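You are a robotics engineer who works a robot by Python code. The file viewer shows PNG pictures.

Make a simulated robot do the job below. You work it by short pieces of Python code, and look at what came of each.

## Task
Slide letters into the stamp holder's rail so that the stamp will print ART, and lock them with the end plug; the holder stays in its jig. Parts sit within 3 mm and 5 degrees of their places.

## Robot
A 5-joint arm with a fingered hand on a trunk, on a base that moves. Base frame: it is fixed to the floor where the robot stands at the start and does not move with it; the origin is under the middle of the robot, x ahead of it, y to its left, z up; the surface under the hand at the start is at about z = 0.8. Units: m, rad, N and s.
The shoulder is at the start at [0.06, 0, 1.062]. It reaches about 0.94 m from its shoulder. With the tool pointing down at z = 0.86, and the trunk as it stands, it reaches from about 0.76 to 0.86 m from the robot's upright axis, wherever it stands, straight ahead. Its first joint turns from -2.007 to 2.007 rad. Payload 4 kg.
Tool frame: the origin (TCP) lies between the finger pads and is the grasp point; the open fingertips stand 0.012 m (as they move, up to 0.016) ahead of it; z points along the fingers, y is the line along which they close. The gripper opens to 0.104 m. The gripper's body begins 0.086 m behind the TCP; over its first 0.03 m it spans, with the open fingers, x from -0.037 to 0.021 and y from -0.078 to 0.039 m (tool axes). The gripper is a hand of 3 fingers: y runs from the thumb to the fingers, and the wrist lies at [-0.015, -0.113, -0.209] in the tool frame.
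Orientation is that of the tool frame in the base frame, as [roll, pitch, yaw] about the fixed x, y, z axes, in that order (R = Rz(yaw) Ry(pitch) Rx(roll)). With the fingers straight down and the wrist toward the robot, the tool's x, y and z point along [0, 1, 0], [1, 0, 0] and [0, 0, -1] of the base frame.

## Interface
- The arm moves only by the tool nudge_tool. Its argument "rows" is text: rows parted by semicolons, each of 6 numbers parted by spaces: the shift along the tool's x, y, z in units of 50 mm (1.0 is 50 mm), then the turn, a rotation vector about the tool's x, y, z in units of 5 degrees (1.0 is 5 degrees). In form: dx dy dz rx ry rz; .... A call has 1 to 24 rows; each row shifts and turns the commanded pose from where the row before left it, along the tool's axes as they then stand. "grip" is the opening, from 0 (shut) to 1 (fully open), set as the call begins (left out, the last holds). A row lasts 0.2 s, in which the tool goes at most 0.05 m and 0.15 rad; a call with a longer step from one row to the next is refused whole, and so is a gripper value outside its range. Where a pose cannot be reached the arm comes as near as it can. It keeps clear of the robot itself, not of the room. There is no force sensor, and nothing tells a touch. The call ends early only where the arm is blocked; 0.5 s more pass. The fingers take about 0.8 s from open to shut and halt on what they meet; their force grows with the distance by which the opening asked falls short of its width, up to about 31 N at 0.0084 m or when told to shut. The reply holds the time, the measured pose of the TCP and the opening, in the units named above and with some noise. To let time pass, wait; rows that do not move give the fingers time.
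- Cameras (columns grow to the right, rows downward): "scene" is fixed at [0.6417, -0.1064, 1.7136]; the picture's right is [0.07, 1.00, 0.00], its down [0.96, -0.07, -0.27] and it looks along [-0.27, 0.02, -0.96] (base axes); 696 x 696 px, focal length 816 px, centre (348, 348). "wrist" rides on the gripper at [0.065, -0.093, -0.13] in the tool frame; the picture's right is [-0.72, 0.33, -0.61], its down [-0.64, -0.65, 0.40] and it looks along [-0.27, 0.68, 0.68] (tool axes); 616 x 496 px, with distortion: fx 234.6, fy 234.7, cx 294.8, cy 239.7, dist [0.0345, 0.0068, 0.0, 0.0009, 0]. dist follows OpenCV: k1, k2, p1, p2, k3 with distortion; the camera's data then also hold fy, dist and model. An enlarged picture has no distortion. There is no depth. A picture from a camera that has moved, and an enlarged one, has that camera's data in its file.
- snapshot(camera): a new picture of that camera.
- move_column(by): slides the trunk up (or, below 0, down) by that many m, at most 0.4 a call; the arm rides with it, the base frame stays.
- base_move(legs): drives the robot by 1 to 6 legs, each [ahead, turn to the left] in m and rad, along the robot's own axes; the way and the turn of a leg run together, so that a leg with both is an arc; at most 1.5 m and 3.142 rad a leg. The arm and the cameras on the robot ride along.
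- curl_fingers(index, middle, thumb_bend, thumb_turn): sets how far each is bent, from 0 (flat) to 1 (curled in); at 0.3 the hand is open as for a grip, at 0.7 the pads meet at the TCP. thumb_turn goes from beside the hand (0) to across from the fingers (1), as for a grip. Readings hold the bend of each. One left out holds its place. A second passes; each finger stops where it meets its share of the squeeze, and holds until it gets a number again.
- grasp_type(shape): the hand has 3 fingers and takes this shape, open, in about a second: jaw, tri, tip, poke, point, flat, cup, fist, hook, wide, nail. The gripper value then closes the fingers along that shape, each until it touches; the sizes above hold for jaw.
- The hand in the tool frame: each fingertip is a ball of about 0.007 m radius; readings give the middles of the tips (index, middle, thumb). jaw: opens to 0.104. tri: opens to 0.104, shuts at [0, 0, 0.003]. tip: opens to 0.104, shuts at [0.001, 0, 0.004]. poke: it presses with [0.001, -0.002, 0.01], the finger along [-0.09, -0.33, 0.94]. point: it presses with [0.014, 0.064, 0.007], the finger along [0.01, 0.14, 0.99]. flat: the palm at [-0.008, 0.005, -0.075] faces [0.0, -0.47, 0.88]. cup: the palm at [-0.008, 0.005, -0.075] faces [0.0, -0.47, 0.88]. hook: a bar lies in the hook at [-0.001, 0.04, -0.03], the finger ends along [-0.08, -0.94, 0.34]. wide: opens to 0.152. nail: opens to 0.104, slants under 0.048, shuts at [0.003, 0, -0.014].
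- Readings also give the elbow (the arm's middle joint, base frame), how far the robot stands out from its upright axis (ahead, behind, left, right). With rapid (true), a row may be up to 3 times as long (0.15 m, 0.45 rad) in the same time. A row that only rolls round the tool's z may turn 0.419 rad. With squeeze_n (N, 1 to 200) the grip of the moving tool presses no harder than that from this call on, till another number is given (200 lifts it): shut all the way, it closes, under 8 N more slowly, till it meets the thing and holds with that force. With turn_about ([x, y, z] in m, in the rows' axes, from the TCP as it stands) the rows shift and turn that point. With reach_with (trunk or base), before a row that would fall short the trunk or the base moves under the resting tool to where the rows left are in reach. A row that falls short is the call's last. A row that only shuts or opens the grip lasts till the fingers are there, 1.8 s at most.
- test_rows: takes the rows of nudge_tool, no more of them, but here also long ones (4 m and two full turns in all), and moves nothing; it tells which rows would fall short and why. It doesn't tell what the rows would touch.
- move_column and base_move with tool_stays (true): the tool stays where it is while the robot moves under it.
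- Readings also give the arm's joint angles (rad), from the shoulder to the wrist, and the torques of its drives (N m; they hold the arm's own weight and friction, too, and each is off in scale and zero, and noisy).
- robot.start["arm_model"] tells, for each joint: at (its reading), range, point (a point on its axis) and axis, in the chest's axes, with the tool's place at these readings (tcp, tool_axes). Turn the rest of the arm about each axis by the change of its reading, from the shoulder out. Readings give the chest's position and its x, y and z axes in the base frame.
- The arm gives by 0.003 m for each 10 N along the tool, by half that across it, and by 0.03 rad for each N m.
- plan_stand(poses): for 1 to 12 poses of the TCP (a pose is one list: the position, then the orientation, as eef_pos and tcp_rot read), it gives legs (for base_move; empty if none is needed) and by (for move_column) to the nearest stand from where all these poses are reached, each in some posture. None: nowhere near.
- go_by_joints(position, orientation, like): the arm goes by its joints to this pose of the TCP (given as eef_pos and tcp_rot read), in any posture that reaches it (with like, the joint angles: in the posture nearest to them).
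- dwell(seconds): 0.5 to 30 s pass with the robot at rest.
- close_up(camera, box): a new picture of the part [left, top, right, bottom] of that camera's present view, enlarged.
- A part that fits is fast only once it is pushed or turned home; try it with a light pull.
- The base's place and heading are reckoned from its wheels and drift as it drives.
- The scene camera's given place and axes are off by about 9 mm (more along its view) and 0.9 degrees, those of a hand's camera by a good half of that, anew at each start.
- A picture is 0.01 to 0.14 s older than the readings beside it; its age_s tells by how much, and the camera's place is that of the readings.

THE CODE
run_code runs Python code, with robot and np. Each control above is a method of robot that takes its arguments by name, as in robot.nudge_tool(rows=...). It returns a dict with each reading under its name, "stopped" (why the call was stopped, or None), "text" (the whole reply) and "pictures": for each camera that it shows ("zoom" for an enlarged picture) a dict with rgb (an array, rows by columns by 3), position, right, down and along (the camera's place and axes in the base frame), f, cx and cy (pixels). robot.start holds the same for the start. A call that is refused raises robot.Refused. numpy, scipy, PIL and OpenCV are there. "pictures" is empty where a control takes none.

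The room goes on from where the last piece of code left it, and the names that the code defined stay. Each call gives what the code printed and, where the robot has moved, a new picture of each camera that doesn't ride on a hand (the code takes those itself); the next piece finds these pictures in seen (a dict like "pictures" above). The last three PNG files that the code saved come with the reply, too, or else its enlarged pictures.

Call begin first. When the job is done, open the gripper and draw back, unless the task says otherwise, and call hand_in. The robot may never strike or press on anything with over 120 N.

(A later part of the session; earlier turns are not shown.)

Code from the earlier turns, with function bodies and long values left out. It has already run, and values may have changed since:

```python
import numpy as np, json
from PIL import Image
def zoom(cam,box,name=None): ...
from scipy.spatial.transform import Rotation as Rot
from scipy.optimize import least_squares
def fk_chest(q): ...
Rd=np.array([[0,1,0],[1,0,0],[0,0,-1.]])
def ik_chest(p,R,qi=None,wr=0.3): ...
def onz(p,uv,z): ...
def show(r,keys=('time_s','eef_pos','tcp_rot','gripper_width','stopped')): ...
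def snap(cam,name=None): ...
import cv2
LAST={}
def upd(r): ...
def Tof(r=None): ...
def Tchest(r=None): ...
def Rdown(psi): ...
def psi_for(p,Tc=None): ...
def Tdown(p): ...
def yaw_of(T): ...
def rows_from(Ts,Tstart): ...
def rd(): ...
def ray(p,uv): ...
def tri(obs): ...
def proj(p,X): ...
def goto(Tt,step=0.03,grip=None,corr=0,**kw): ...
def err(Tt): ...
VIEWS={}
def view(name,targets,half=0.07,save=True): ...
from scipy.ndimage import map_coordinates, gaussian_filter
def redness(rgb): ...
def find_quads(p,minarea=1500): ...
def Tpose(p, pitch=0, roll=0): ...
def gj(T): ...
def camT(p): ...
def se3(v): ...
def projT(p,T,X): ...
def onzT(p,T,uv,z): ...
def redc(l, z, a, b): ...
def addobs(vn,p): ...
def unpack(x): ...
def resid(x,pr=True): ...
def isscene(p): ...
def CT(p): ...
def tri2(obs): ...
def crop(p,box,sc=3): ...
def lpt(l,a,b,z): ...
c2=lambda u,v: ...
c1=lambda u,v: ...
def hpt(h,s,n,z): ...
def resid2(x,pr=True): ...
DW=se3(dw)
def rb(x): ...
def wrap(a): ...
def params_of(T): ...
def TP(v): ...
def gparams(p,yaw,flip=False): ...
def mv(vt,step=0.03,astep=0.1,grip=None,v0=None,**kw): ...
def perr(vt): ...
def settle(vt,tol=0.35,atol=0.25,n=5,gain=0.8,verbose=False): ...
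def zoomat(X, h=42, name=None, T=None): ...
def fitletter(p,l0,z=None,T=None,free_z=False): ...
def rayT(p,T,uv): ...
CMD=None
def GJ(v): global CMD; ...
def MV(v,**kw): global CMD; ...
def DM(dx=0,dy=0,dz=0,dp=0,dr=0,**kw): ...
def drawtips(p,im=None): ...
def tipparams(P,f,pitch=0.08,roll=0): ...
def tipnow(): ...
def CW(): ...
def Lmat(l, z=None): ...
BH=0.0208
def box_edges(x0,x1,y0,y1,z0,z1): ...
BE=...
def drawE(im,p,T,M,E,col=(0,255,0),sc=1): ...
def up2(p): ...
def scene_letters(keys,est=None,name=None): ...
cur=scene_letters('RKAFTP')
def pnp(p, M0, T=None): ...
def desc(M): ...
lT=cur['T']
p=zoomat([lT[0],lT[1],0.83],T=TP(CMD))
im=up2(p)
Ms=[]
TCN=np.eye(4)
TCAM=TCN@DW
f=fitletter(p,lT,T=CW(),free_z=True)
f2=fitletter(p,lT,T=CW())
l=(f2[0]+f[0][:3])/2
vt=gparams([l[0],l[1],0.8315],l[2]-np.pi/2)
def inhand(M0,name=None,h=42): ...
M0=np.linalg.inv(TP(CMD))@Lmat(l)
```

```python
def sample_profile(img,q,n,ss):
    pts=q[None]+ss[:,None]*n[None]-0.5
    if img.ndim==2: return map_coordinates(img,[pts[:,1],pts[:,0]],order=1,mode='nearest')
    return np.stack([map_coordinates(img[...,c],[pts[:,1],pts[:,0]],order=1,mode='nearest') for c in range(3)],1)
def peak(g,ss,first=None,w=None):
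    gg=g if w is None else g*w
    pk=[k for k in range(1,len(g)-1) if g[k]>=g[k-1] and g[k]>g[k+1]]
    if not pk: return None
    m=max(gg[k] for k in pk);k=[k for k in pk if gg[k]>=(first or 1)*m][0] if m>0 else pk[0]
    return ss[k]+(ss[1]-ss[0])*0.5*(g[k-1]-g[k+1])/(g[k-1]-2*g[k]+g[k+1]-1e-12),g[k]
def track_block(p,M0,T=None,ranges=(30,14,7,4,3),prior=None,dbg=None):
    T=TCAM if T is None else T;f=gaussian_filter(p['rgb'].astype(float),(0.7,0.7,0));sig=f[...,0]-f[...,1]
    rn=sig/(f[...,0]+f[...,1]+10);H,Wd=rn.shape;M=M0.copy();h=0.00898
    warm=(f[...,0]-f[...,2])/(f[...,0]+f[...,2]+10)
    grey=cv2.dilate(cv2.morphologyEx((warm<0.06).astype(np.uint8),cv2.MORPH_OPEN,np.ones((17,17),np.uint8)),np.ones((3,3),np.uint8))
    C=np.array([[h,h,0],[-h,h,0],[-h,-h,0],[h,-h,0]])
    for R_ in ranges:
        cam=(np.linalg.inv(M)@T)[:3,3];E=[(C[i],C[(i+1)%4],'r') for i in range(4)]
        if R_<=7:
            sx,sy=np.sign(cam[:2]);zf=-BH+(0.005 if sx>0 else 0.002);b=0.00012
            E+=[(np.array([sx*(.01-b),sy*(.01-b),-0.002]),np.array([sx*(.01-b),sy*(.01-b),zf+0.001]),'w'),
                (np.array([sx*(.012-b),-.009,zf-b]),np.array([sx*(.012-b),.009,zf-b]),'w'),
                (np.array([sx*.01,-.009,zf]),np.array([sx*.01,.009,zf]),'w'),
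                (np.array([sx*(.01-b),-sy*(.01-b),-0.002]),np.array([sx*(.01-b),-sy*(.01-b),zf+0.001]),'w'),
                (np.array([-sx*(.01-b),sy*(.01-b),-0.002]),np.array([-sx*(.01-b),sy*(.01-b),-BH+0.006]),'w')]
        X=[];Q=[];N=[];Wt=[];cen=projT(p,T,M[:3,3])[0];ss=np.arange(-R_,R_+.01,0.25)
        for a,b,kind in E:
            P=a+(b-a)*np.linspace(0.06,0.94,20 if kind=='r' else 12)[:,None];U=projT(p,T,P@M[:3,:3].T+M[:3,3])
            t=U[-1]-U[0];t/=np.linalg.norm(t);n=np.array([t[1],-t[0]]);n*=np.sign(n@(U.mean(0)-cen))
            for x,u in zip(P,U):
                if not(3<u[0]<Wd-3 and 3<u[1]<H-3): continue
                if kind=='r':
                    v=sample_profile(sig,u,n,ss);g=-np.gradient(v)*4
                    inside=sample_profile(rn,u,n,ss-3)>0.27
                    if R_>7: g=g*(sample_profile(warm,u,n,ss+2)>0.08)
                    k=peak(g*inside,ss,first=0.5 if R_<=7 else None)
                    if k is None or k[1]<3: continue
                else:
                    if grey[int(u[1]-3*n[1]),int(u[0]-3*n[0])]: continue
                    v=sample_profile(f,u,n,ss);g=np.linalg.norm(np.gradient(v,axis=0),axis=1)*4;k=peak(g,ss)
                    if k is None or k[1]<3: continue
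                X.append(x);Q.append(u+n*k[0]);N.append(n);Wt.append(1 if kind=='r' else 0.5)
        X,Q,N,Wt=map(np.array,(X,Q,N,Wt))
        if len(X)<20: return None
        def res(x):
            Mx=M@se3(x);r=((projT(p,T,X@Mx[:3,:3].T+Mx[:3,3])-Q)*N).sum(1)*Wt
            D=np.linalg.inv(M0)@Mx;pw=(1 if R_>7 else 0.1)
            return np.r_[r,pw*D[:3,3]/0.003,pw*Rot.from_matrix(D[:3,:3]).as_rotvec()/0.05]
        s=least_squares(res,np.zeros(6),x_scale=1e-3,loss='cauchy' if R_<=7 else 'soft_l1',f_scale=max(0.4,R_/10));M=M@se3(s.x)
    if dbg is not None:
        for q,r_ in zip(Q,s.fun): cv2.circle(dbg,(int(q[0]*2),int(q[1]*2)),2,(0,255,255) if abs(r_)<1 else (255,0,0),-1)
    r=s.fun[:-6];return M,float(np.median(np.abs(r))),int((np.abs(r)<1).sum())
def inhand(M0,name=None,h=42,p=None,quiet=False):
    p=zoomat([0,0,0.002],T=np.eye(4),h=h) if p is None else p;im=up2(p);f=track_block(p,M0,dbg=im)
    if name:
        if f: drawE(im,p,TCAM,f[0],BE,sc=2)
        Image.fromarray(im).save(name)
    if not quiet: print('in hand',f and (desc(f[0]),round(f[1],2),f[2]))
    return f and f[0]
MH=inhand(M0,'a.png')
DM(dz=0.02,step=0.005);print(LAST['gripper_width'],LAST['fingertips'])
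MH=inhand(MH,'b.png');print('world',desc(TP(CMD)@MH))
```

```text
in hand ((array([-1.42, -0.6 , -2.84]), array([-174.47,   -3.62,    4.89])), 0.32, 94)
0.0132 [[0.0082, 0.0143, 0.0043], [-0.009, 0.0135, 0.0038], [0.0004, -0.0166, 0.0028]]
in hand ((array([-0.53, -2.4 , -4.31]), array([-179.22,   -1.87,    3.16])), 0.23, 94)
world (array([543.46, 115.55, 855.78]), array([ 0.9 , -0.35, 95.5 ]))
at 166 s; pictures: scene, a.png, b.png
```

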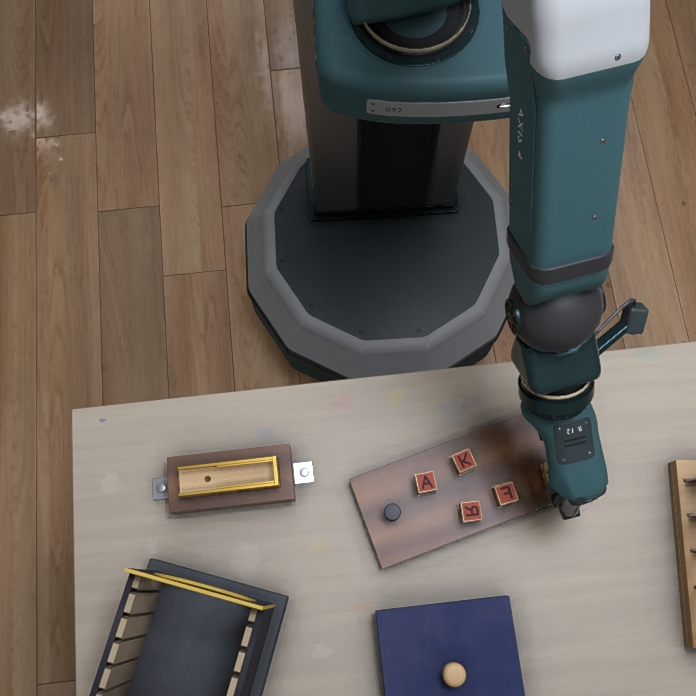

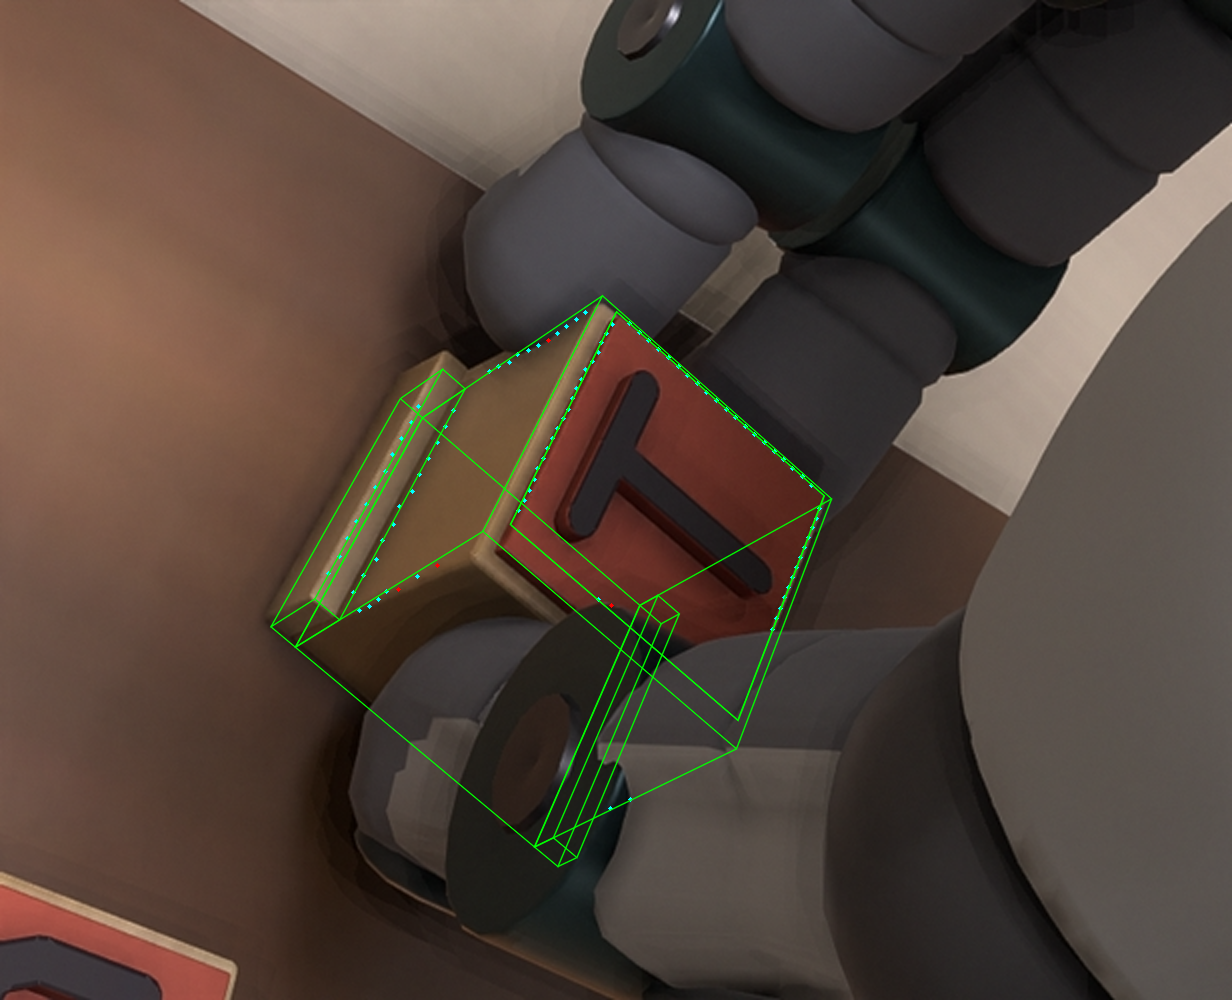

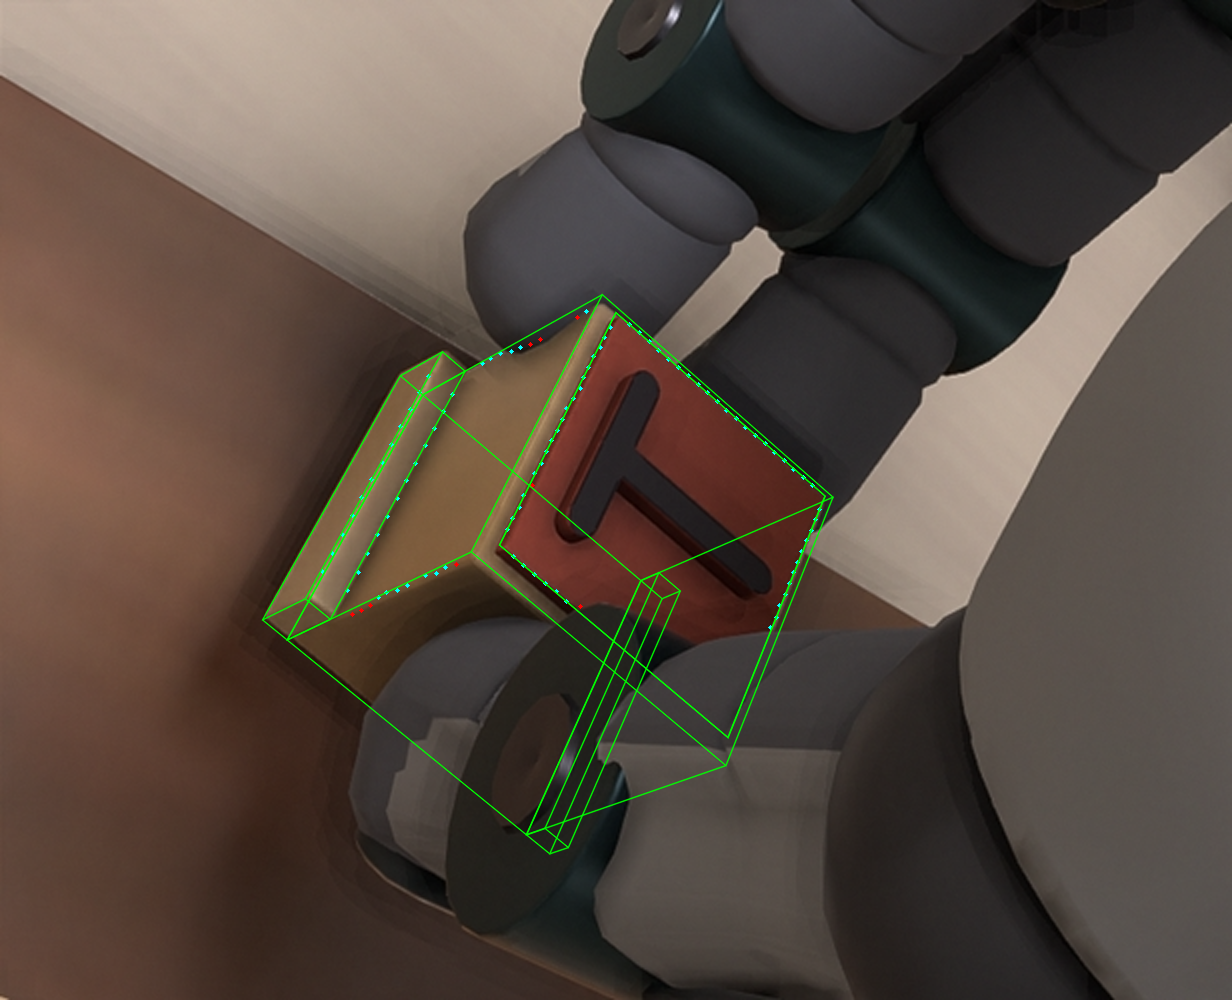

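```python
G=np.eye(4)  # odometry <- world
def Gp(X): return (G@np.r_[X,1])[:3]
def Gyaw(): return np.arctan2(G[1,0],G[0,0])
def shoulder(): return (Tchest()@np.array([0.06,0,0,1]))[:3]
def heading(): T=Tchest();return np.arctan2(T[1,0],T[0,0])
def travel_pose(rel,z=1.08,r=0.43):
    a=heading()+rel;s=shoulder();return np.array([s[0]+r*np.cos(a),s[1]+r*np.sin(a),z,0,0])
def base_to(xw,yw,hw=0.0):
    # world position of the base's middle; the arm is first put high and half way round
    global CMD
    tgt=Gp([xw,yw,0])[:2];c=Tchest()[:2,3];d=tgt-c;a=np.arctan2(d[1],d[0]);L=np.linalg.norm(d)
    if np.sin(a)<0: a=wrap(a+np.pi);L=-L
    t1=wrap(a-heading());t2=wrap(hw+Gyaw()-a)
    if CMD[2]<1.0: MV(np.r_[CMD[:2],1.0,CMD[3:]],step=0.025)
    v=travel_pose(-t1/2);MV(v,step=0.03,astep=0.08)
    Tl=np.linalg.inv(Tchest())@TP(CMD)
    r=upd(robot.base_move(legs=[[0,float(t1)],[float(L),0],[0,float(t2)]]));print(r['stopped'],r['robot x, y, heading'],r['chest position'],'wanted',tgt)
    CMD=params_of(Tchest()@Tl);print('pose after',perr(CMD))
    return r
MHT=MH.copy()
r=base_to(0.0,0.305);print(r['text'])
MH=inhand(MH)
w=snap('wrist','a.png')
```

```text
None [-0.0013, 0.3091, -0.018] [-0.002, 0.309, 1.0613] wanted [0.    0.305]
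pose after [ 3.99 -1.67  1.4  -0.26  0.13]
time_s: 186.2
eef_pos: [0.3595, -0.0046, 1.081]
tcp_rot: [3.137, -0.002, 0.731]
gripper_width: 0.0
shape: tri
bend: [0.7, 0.71, 0.7, 1.0]
fingertips: [[0.0089, 0.0033, 0.0038], [-0.0087, 0.0026, 0.0041], [0.0006, -0.0051, 0.0028]]
joint angles: [0.817, -0.169, 0.0, 2.171, 0.0, 0.49, 0.002]
joint torques: [0.56, -6.47, 0.89, -7.9, 0.11, -1.33, 0.14]
elbow: [0.045, 0.3223, 1.404]
trunk travel left (down, up): [-0.575, 0.415]
robot x, y, heading: [-0.0013, 0.3091, -0.018]
stands out: [0.408, 0.286, 0.326, 0.35]
chest position: [-0.002, 0.309, 1.0613]
chest axes: [[0.9998, -0.0214, 0.0001], [0.0214, 0.9998, -0.0002], [-0.0001, 0.0002, 1.0]]
in hand None
at 186 s; pictures: scene, a.png
```

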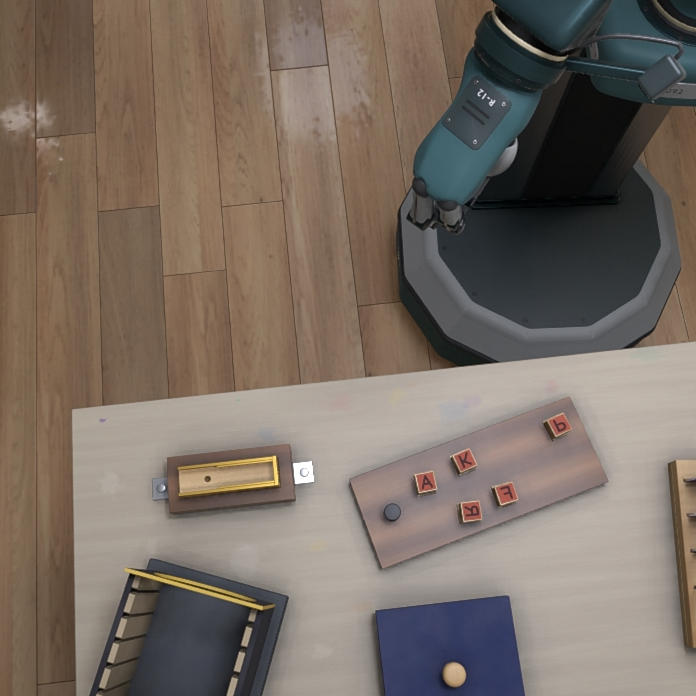

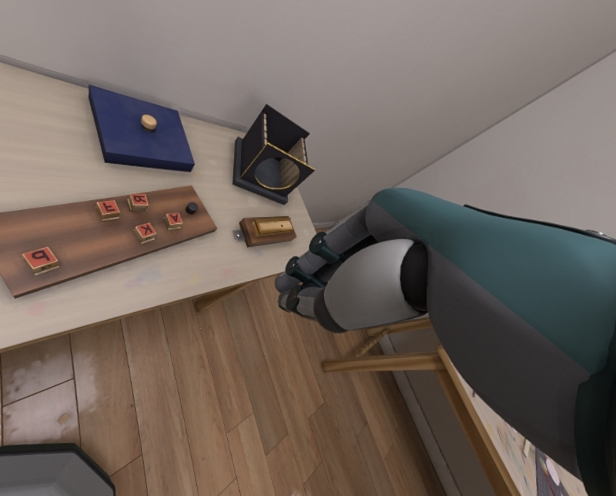

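```python
zoom('scene',[350,100,696,400],'a.png')
ims=[];SR=[]
for p_,pi in [([0.3595,-0.0046,1.08],0.55),([0.47,0.305,1.08],0.6)]:
    GJ(np.r_[p_,pi,0]);w=snap('wrist');ims.append(w['rgb']);SR.append(w)
Image.fromarray(np.hstack(ims)).resize((1848,744),Image.BICUBIC).save('b.png')
```

```text
at 192 s; pictures: scene, a.png, b.png
```

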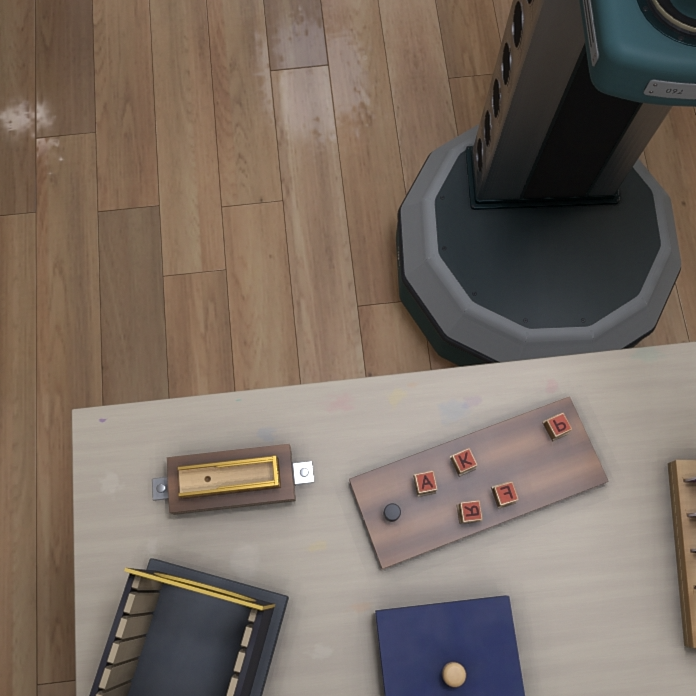

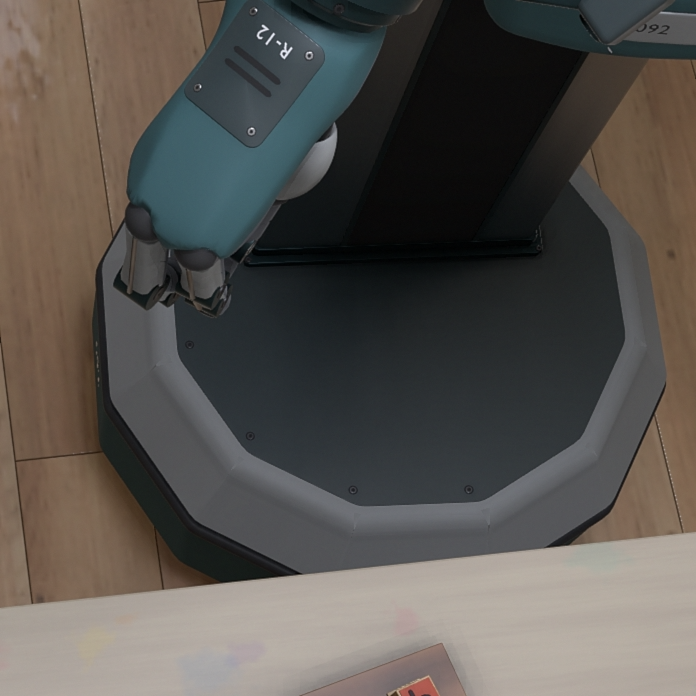

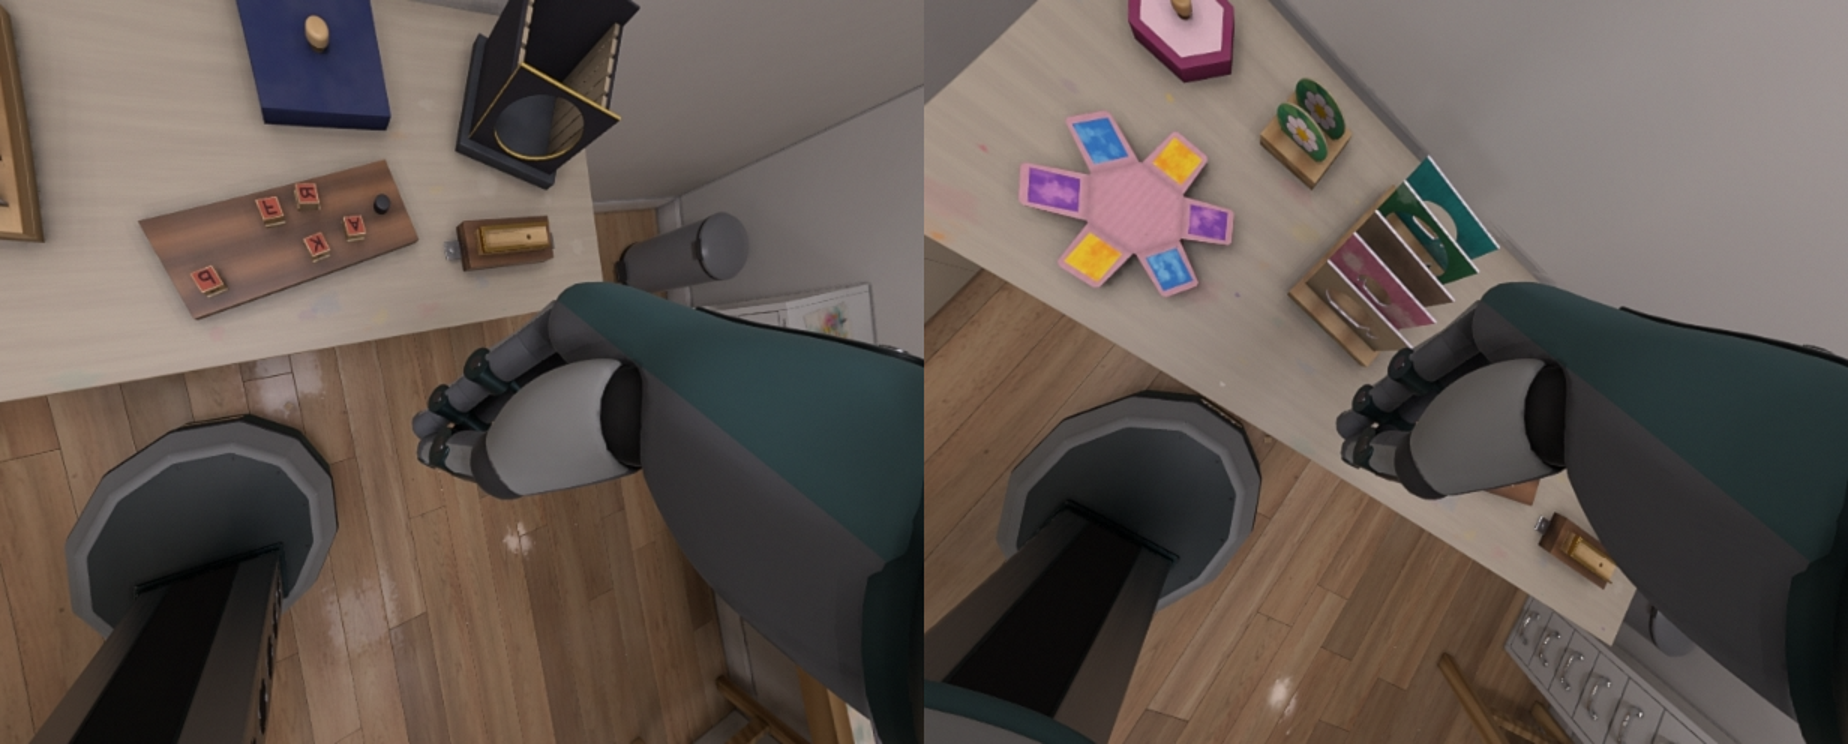

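```python
z1=zoom('wrist',[180,252,280,334],'a.png')
print(onz(SR[1],(229,293),0.01))
zoom('wrist',[0,200,330,496],'b.png');
```

```text
[0.2617 0.125  0.01  ]
at 195 s; pictures: a.png, b.png
```

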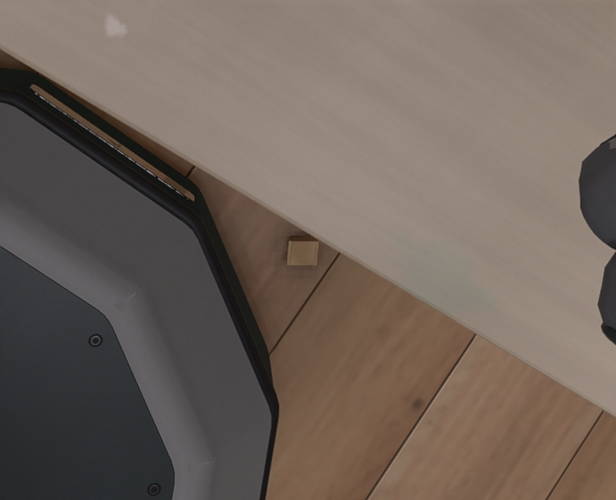

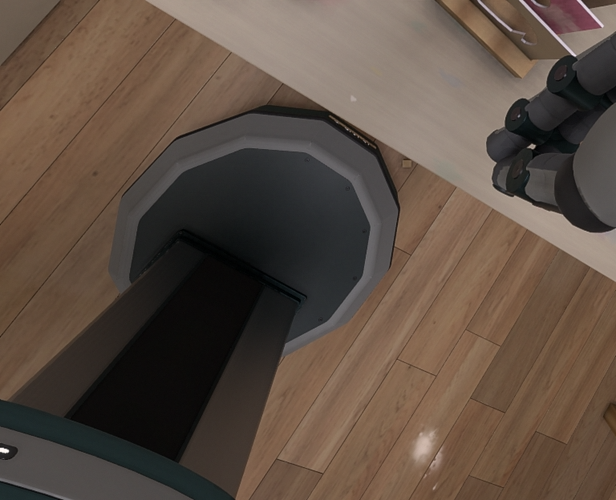

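```python
def base_legs(legs,**kw):
    global CMD
    Tl=np.linalg.inv(Tchest())@TP(CMD)
    r=upd(robot.base_move(legs=[[float(a),float(b)] for a,b in legs],**kw));print(r['stopped'],r['robot x, y, heading'],r['chest position'],round(heading(),3))
    if not kw.get('tool_stays'): CMD=params_of(Tchest()@Tl)
    return r
def column(by,**kw):
    global CMD
    z0=Tchest()[2,3];r=upd(robot.move_column(by=float(by),**kw));print('column',r['stopped'],r['chest position'])
    if not kw.get('tool_stays'): CMD=CMD+np.array([0,0,Tchest()[2,3]-z0,0,0])
    return r
GJ(np.r_[0.46,0.305,1.08,0.0,0])
base_legs([[-0.27,0]])
for dz in (-0.47,-0.4,-0.3):
  for x in (0.4,0.45,0.5,0.55,0.6,0.7):
    q,e=ik_chest(np.array([x,0.0151,dz]),Rd);print(dz,x,np.round(q,2),round(float(np.linalg.norm(e)),4))
GJ(np.r_[0.18,0.1,1.05,0.4,0]);w=snap('wrist','a.png');print(LAST['elbow'])
z2=zoomat([0.262,0.125,0.01],name='b.png')
```

```text
None [-0.2651, 0.3166, -0.016] [-0.2676, 0.3122, 1.061] -0.018
-0.47 0.4 [-0.    1.23  0.    2.32  0.   -1.05 -0.  ] 0.0
-0.47 0.45 [-0.    1.19  0.    2.2   0.   -0.9  -0.  ] 0.0
-0.47 0.5 [-0.    1.18  0.    2.07  0.   -0.75 -0.  ] 0.0
-0.47 0.55 [-0.    1.19  0.    1.92  0.   -0.62 -0.  ] 0.0
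-0.47 0.6 [-0.    1.22  0.    1.76  0.   -0.48 -0.  ] 0.0
-0.47 0.7 [-0.    1.34  0.    1.35  0.   -0.2  -0.  ] 0.0
-0.4 0.4 [-0.    0.98  0.    2.48  0.   -0.97 -0.  ] 0.0
-0.4 0.45 [-0.    0.96  0.    2.35  0.   -0.81 -0.  ] 0.0
-0.4 0.5 [-0.    0.96  0.    2.21  0.   -0.67 -0.  ] 0.0
-0.4 0.55 [-0.    0.98  0.    2.06  0.   -0.54 -0.  ] 0.0
-0.4 0.6 [-0.    1.02  0.    1.89  0.   -0.41 -0.  ] 0.0
-0.4 0.7 [-0.    1.15  0.    1.49  0.   -0.15 -0.  ] 0.0
-0.3 0.4 [-0.    0.59  0.    2.57  0.   -0.62 -0.  ] 0.0221
-0.3 0.45 [-0.    0.59  0.    2.5   0.   -0.59 -0.  ] 0.0
-0.3 0.5 [-0.    0.63  0.    2.34  0.   -0.48 -0.  ] 0.0
-0.3 0.55 [-0.    0.68  0.    2.18  0.   -0.37 -0.  ] 0.0
-0.3 0.6 [-0.    0.75  0.    2.01  0.   -0.26 -0.  ] 0.0
-0.3 0.7 [-0.    0.91  0.    1.61  0.   -0.03 -0.  ] 0.0
[-0.1402, 0.2727, 1.3939]
at 203 s; pictures: scene, a.png, b.png
```

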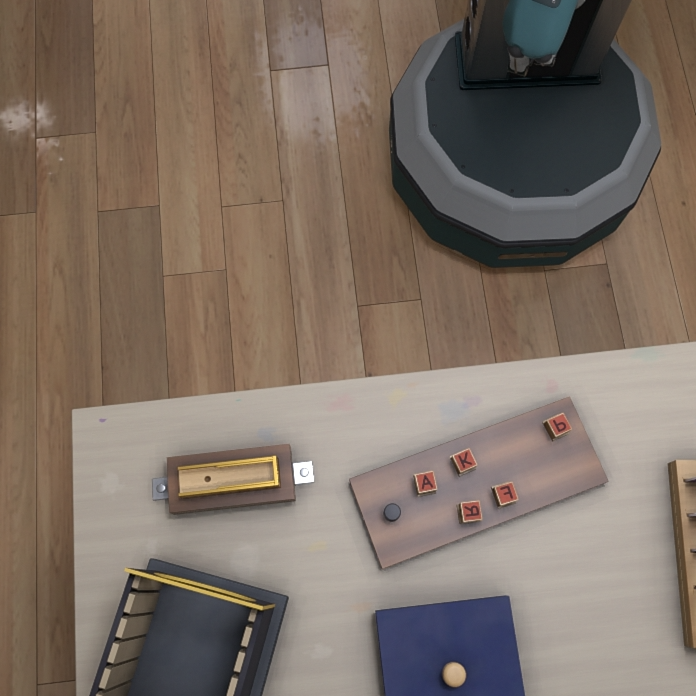

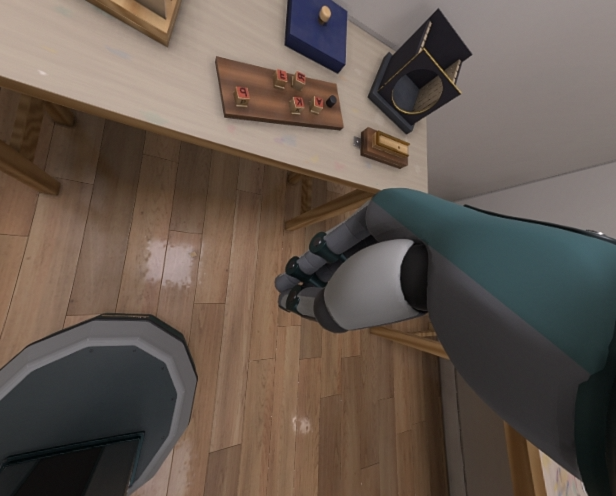

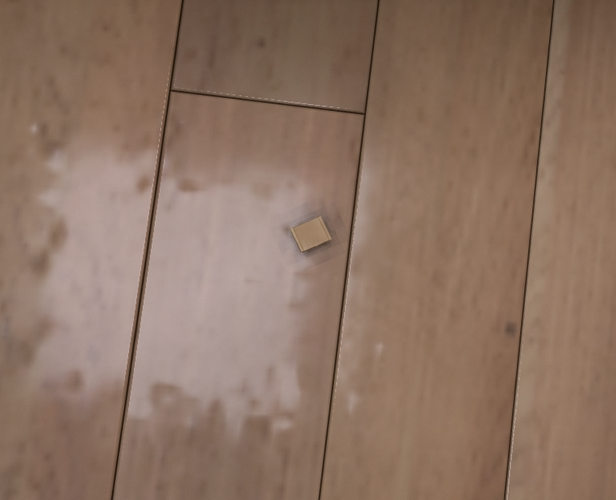

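```python
GJ(np.r_[0.2,0.11,0.95,0,0])
column(-0.3);column(-0.26);print(CMD,LAST['elbow'],perr(CMD))
MV(np.r_[0.22,0.09,0.09,0,0],grip=0.4);print(perr(CMD),LAST['elbow'])
w=snap('wrist','a.png');zf1=zoomat([0.262,0.125,0.01],name='b.png',T=TP(CMD));Tf1=CW()
```

```text
column None [-0.2664, 0.3122, 0.7628]
column None [-0.2676, 0.313, 0.5019]
[0.2    0.11   0.3902 0.     0.    ] [-0.1433, 0.2777, 0.8342] [-0.3   0.7   0.3  -0.03 -0.2 ]
[-1.2   2.2  -2.8  -0.09  0.21] [0.063, 0.1633, 0.6497]
at 217 s; pictures: scene, a.png, b.png
```

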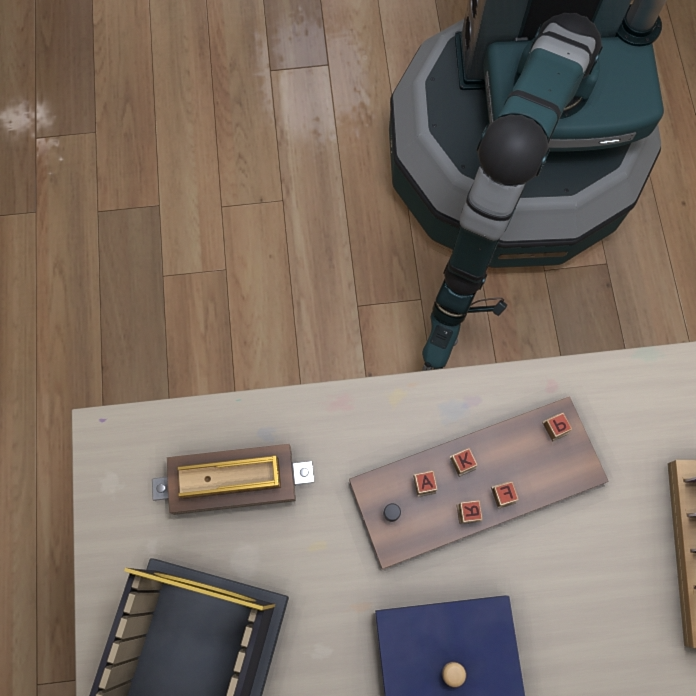

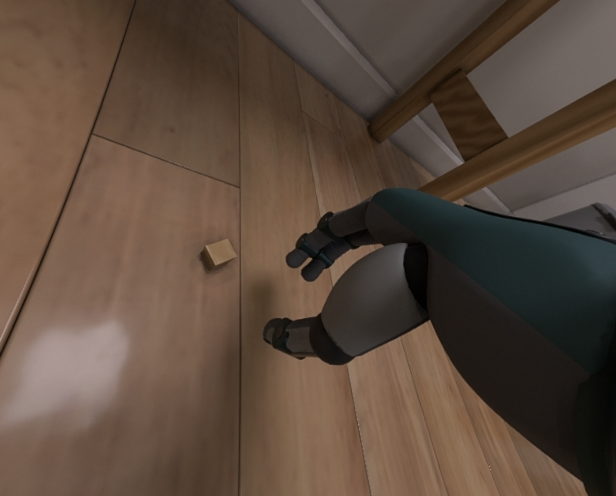

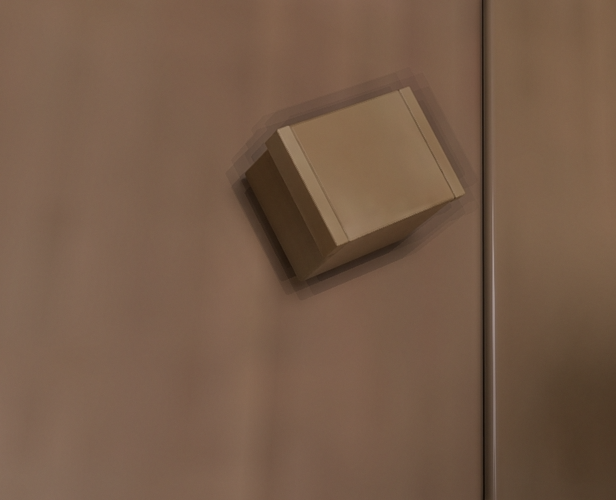

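```python
def pnp_pts(p,T,M0,pts,prior=0):
    X=np.array([a for a,b in pts]);Q=np.array([b for a,b in pts],float)
    def res(x):
        M=M0@se3(x);return np.r_[(projT(p,T,X@M[:3,:3].T+M[:3,3])-Q).ravel(),prior*x[3:]]
    s=least_squares(res,np.zeros(6),x_scale=1e-3);return M0@se3(s.x),np.round(s.fun,1)
print(onzT(zf1,Tf1,(277,129),0.022),onzT(zf1,Tf1,(409,86),0.022),onzT(zf1,Tf1,(465,194),0.022),onzT(zf1,Tf1,(337,246),0.022))
M0=np.eye(4);M0[:3,:3]=Rot.from_euler('xyz',[180,0,110],degrees=True).as_matrix();M0[:3,3]=[0.26,0.125,0.001]
Mf,e=pnp_pts(zf1,Tf1,M0,[((.012,.01,-BH),(277,129)),((-.012,.01,-BH),(409,86)),((-.012,-.01,-BH),(465,194)),((.012,-.01,-BH),(337,246)),((.01,.01,-.0008),(245,173)),((.01,-.01,-.0008),(301,282))])
print(desc(Mf),e,np.degrees(psi_for(Mf[:3,3])))
im=up2(zf1);drawE(im,zf1,Tf1,Mf,BE,sc=2);Image.fromarray(im).save('a.png')
```

```text
[0.2754 0.1354 0.022 ] [0.2885 0.115  0.022 ] [0.2714 0.1041 0.022 ] [0.2584 0.1244 0.022 ]
(array([272.82, 120.06,   2.57]), array([-179.89,    0.46,  122.77])) [ 0.1  0.6  0.3  0.3  0.4 -0.7 -0.2 -0.2 -0.   0.1 -0.6 -0.1  0.  -0.  -0. ] -23.443438774980013
at 217 s; pictures: a.png
```

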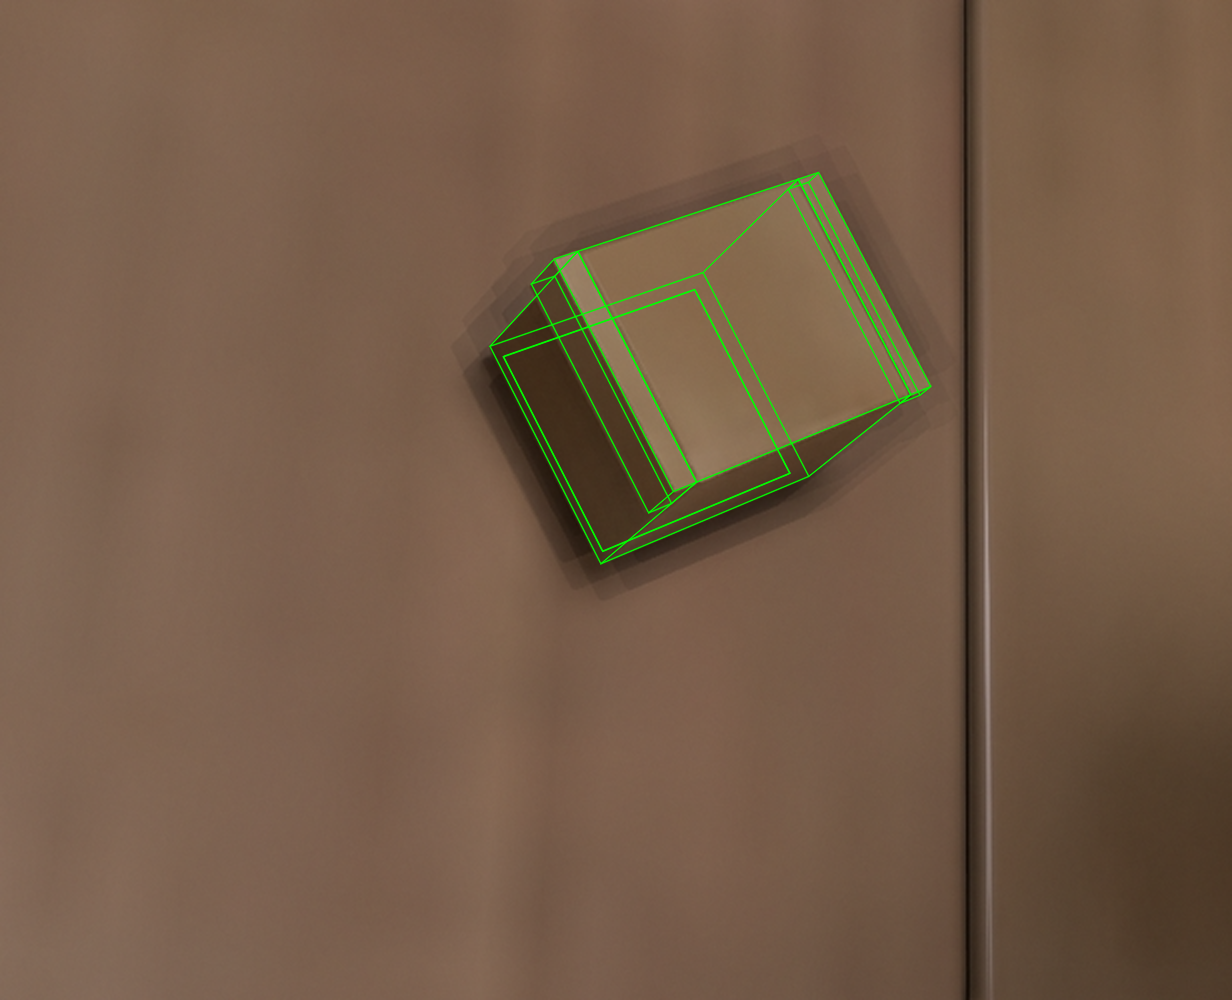

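```python
def Ttilt(p,yaw,phi):
    T=np.eye(4);T[:3,:3]=Rdown(yaw)@Rot.from_euler('y',phi).as_matrix();T[:3,3]=p;return T
def tilt_of(T): return np.degrees(np.arctan2(-T[2,0],-T[2,2]))
def set_base_preview(h):
    c=Tchest();old=(LAST['chest axes']);LAST['chest axes']=[[np.cos(h),np.sin(h),0],[-np.sin(h),np.cos(h),0],[0,0,1]];return old
cT=Mf[:3,3].copy();cT[2]=0.012;yawT=np.radians(122.77-180)
for h in (0,-0.6,-1.0,-1.3,-1.57):
    old=set_base_preview(h);v=gparams(cT,yawT);print(h,np.round(np.degrees(v[3:]),1),round(tilt_of(TP(v)),1),np.round(TP(v)[:3,2],2));LAST['chest axes']=old
```

```text
0 [-7.9 40.9] -27.5 [ 0.39  0.25 -0.89]
-0.6 [-10.5  46.3] -32.2 [ 0.45  0.29 -0.85]
-1.0 [-12.4  49.8] -35.4 [ 0.49  0.31 -0.81]
-1.3 [-13.6  51.8] -37.4 [ 0.51  0.33 -0.79]
-1.57 [-14.3  52.9] -38.5 [ 0.52  0.34 -0.78]
at 217 s; pictures: none, as the robot has not moved
```

```python
MV(np.r_[0.2,0.2,0.3,0,0]);upd(robot.grasp_type(shape='tip'))
base_legs([[0,-1.55],[0.055,0]])
v=gparams(cT,yawT);print(np.degrees(v[3:]),tilt_of(TP(v)))
GJ(np.r_[0.16,0.05,0.25,0,0]);MV(np.r_[0.235,0.085,0.08,0,0],grip=0.36);print(perr(CMD))
zf2=zoomat(cT,name='a.png',T=TP(CMD));Tf2=CW()
im=up2(zf2);drawE(im,zf2,Tf2,Mf,BE,sc=2);Image.fromarray(im).save('b.png')
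```

```text
None [-0.2625, 0.258, -1.597] [-0.2677, 0.2569, 0.5007] -1.599
[-21.5861  62.6009] -49.25986053025803
[ 2.   -0.1   1.4   0.26  0.19]
at 231 s; pictures: scene, a.png, b.png
```

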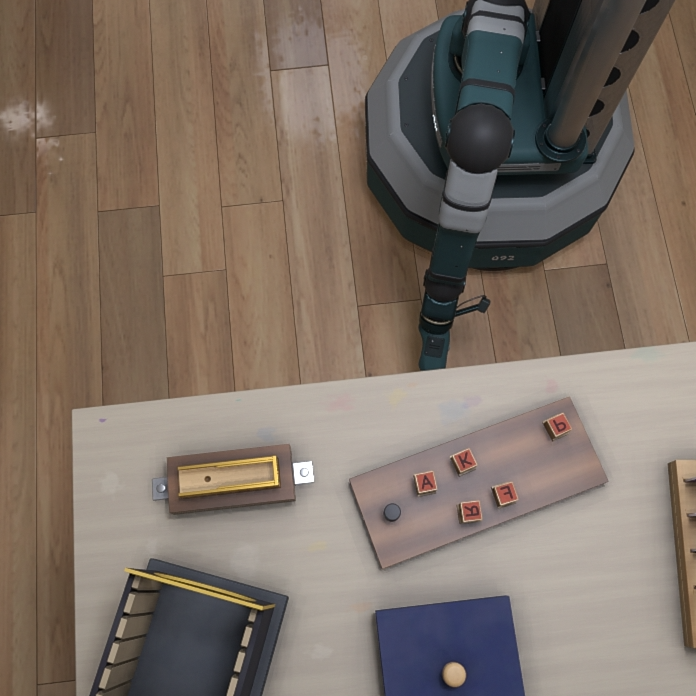

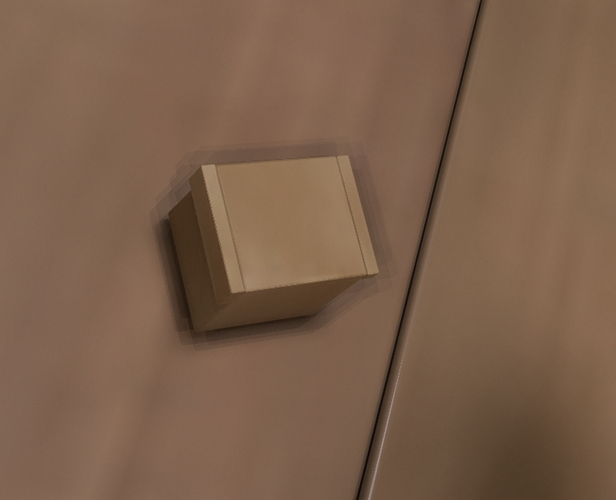

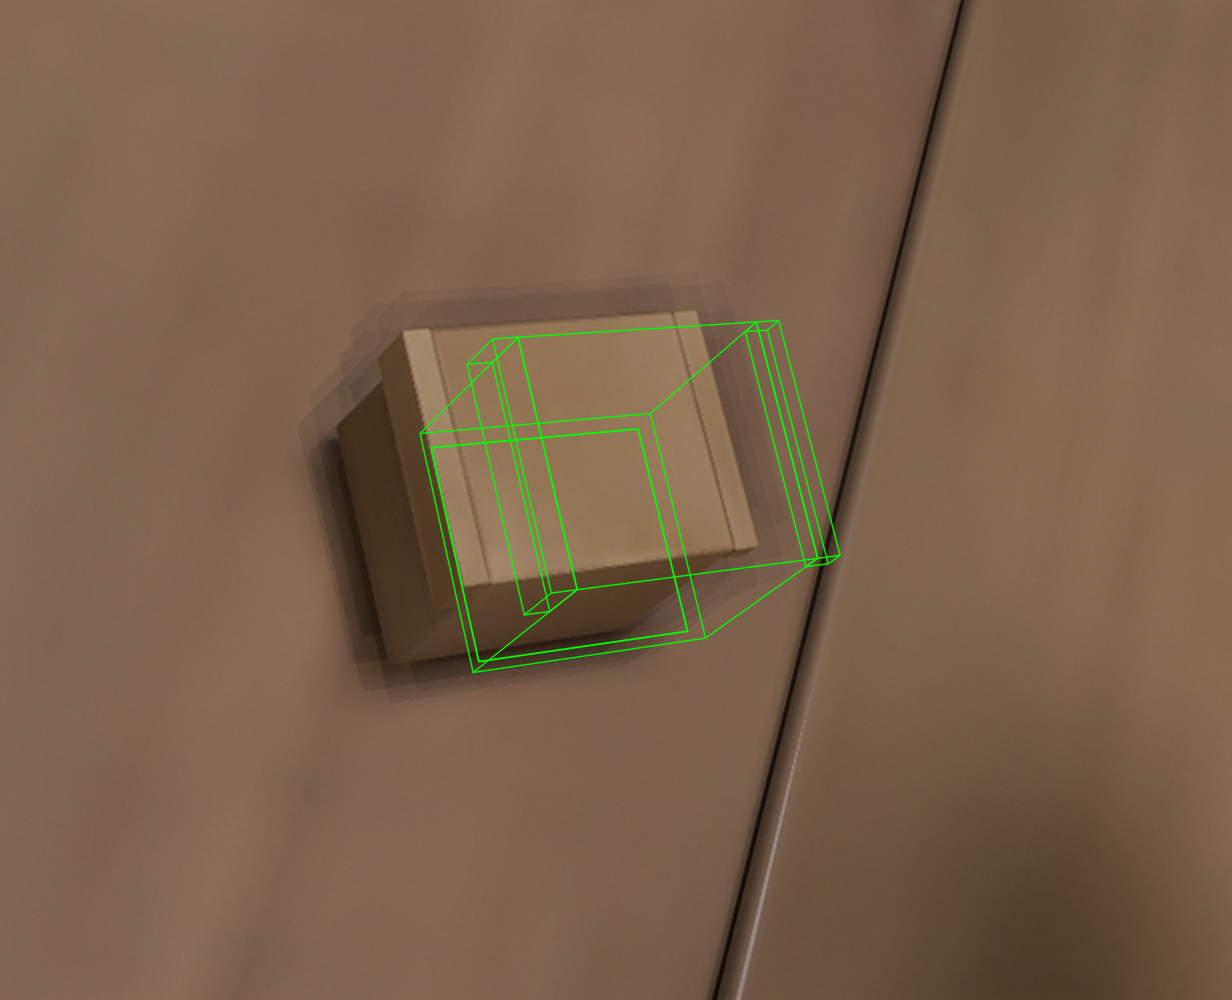

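```python
Mf,e=pnp_pts(zf2,Tf2,Mf,[((.012,.01,-BH),(202,165)),((-.012,.01,-BH),(349,155)),((-.012,-.01,-BH),(379,273)),((.012,-.01,-BH),(231,294)),((.01,.01,-.0008),(168,214)),((.01,-.01,-.0008),(195,332))]);print(desc(Mf),e)
BOX=[((-.01,-.01,-BH),(.01,.01,-.0008)),((.01,-.01,-BH),(.012,.01,-BH+.005)),((-.012,-.01,-BH),(-.01,.01,-BH+.002)),((-.009,-.009,-.0008),(.009,.009,0))]
def hidden(x,cam,boxes=BOX,m=0.00015):
    d=cam-x;d=d/np.linalg.norm(d);d[np.abs(d)<1e-9]=1e-9
    for lo,hi in boxes:
        t1=(np.array(lo)+m-x)/d;t2=(np.array(hi)-m-x)/d;a=np.minimum(t1,t2).max();b=np.maximum(t1,t2).min()
        if b>max(a,0): return True
    return False
def prof_edges():
    pr=[(-.012,-BH),(.012,-BH),(.012,-BH+.005),(.01,-BH+.005),(.01,-.0008),(-.01,-.0008),(-.01,-BH+.002),(-.012,-BH+.002)];E=[]
    for i,a in enumerate(pr):
        b=pr[(i+1)%8]
        for y in (-.01,.01): E.append(((a[0],y,a[1]),(b[0],y,b[1])))
        E.append(((a[0],-.01,a[1]),(a[0],.01,a[1])))
    return np.array(E)
WE=prof_edges()
def drawV(im,p,T,M,E=None,boxes=BOX,sc=2,col=(0,255,0)):
    cam=(np.linalg.inv(M)@T)[:3,3];E=np.r_[WE,BE[:12]] if E is None else E
    for a,b in E:
        n=max(2,int(np.linalg.norm(b-a)/0.0007))
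        for x in a+(b-a)*np.linspace(0,1,n)[:,None]:
            if not hidden(x,cam,boxes):
                q=projT(p,T,M[:3,:3]@x+M[:3,3])[0]*sc;cv2.circle(im,(int(q[0]),int(q[1])),1,col,-1)
def track_wood(p,M0,T,ranges=(20,12,7,4,3),E=WE,boxes=BOX,dof=None,mask=True,spacing=0.0012,thr=2.5,pri=(0.003,0.03)):
    f=gaussian_filter(p['rgb'].astype(float),(0.9,0.9,0));H,Wd=f.shape[:2];M=M0.copy()
    warm=(f[...,0]-f[...,2])/(f[...,0]+f[...,2]+10)
    grey=cv2.dilate(cv2.morphologyEx((warm<0.1).astype(np.uint8),cv2.MORPH_OPEN,np.ones((13,13),np.uint8)),np.ones((5,5),np.uint8))
    dof=list(range(6)) if dof is None else dof
    for R_ in ranges:
        cam=(np.linalg.inv(M)@T)[:3,3];X=[];Q=[];N=[];ss=np.arange(-R_,R_+.01,0.25)
        for a,b in E:
            L=np.linalg.norm(b-a)
            if L<0.004: continue
            P=a+(b-a)*np.linspace(0.1,0.9,int(L/spacing))[:,None];U=projT(p,T,P@M[:3,:3].T+M[:3,3])
            t=U[-1]-U[0];t/=np.linalg.norm(t);n=np.array([t[1],-t[0]])
            for x,u in zip(P,U):
                if not(4<u[0]<Wd-4 and 4<u[1]<H-4) or hidden(x,cam,boxes) or (mask and grey[int(u[1]),int(u[0])]): continue
                v=sum(sample_profile(f,u+t*j,n,ss) for j in (-2,0,2))/3;g=np.linalg.norm(np.gradient(v,axis=0),axis=1)*4
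                k=peak(g,ss,w=np.exp(-0.5*(ss/(0.7*R_))**2))
                if k is None or k[1]<thr: continue
                X.append(x);Q.append(u+n*k[0]);N.append(n)
        X,Q,N=map(np.array,(X,Q,N))
        def full(x): v=np.zeros(6);v[dof]=x;return v
        def res(x):
            Mx=M@se3(full(x));r=((projT(p,T,X@Mx[:3,:3].T+Mx[:3,3])-Q)*N).sum(1);D=np.linalg.inv(M0)@Mx;pw=1 if R_>7 else 0.3
            return np.r_[r,pw*D[:3,3]/pri[0],pw*Rot.from_matrix(D[:3,:3]).as_rotvec()/pri[1]]
        s=least_squares(res,np.zeros(len(dof)),x_scale=1e-3,loss='cauchy',f_scale=max(0.7,R_/4));M=M@se3(full(s.x))
    r=s.fun[:-6];return M,round(float(np.median(np.abs(r))),2),int((np.abs(r)<1.5).sum()),len(r)
def look(Mw,name=None,h=42,ranges=(20,12,7,4,3)):
    Tc=TP(CMD);p=zoomat((Mw@[0,0,-0.01,1])[:3],T=Tc,h=h);f=track_wood(p,Mw,Tc@TCAM,ranges)
    if name: im=up2(p);drawV(im,p,Tc@TCAM,f[0]);Image.fromarray(im).save(name)
    print('block',desc(f[0]),f[1:],'| in tool',desc(np.linalg.inv(Tc)@f[0]));return f[0]
Mf=look(Mf)
def bcen(M): return (M@[0,0,-0.0108,1])[:3]
yawT=np.arctan2(Mf[1,0],Mf[0,0])-np.pi
v=gparams(bcen(Mf),yawT);Tg=TP(v);print(np.degrees(v[3:]),tilt_of(Tg),bcen(Mf))
def backoff(v,d,yaw): return gparams(v[:3]-TP(v)[:3,2]*d,yaw)
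MV(gparams(bcen(Mf)-Tg[:3,2]*0.045+[0,0,0.02],yawT),astep=0.08);MV(gparams(bcen(Mf)-Tg[:3,2]*0.035,yawT));print(perr(CMD))
Mf=look(Mf,'a.png');snap('wrist','b.png');
```

```text
(array([271.92, 125.67,  -0.19]), array([179.93,   0.52, 123.31])) [-0.3  0.5 -0.5  0.2  0.3  0.2  0.2 -0.7  0.3 -1.1 -0.   0.9 -0.  -0.  -0. ]
block (array([272.26, 125.64,  -0.83]), array([179.65,   0.48, 123.72])) (0.31, 156, 158) | in tool (array([48.54, 26.15, 80.83]), array([ -0.35,  -0.48, -47.92]))
[-20.9446  61.8456] -48.35209186755403 [0.2722 0.1257 0.01  ]
[-0.2   1.34  0.47 -0.09  0.15]
block (array([272.98, 124.9 ,   0.91]), array([179.84,   0.4 , 123.64])) (0.32, 148, 153) | in tool (array([-3.59,  1.11, 41.58]), array([ 44.03,  -0.35, -90.22]))
at 235 s; pictures: scene, a.png, b.png
```

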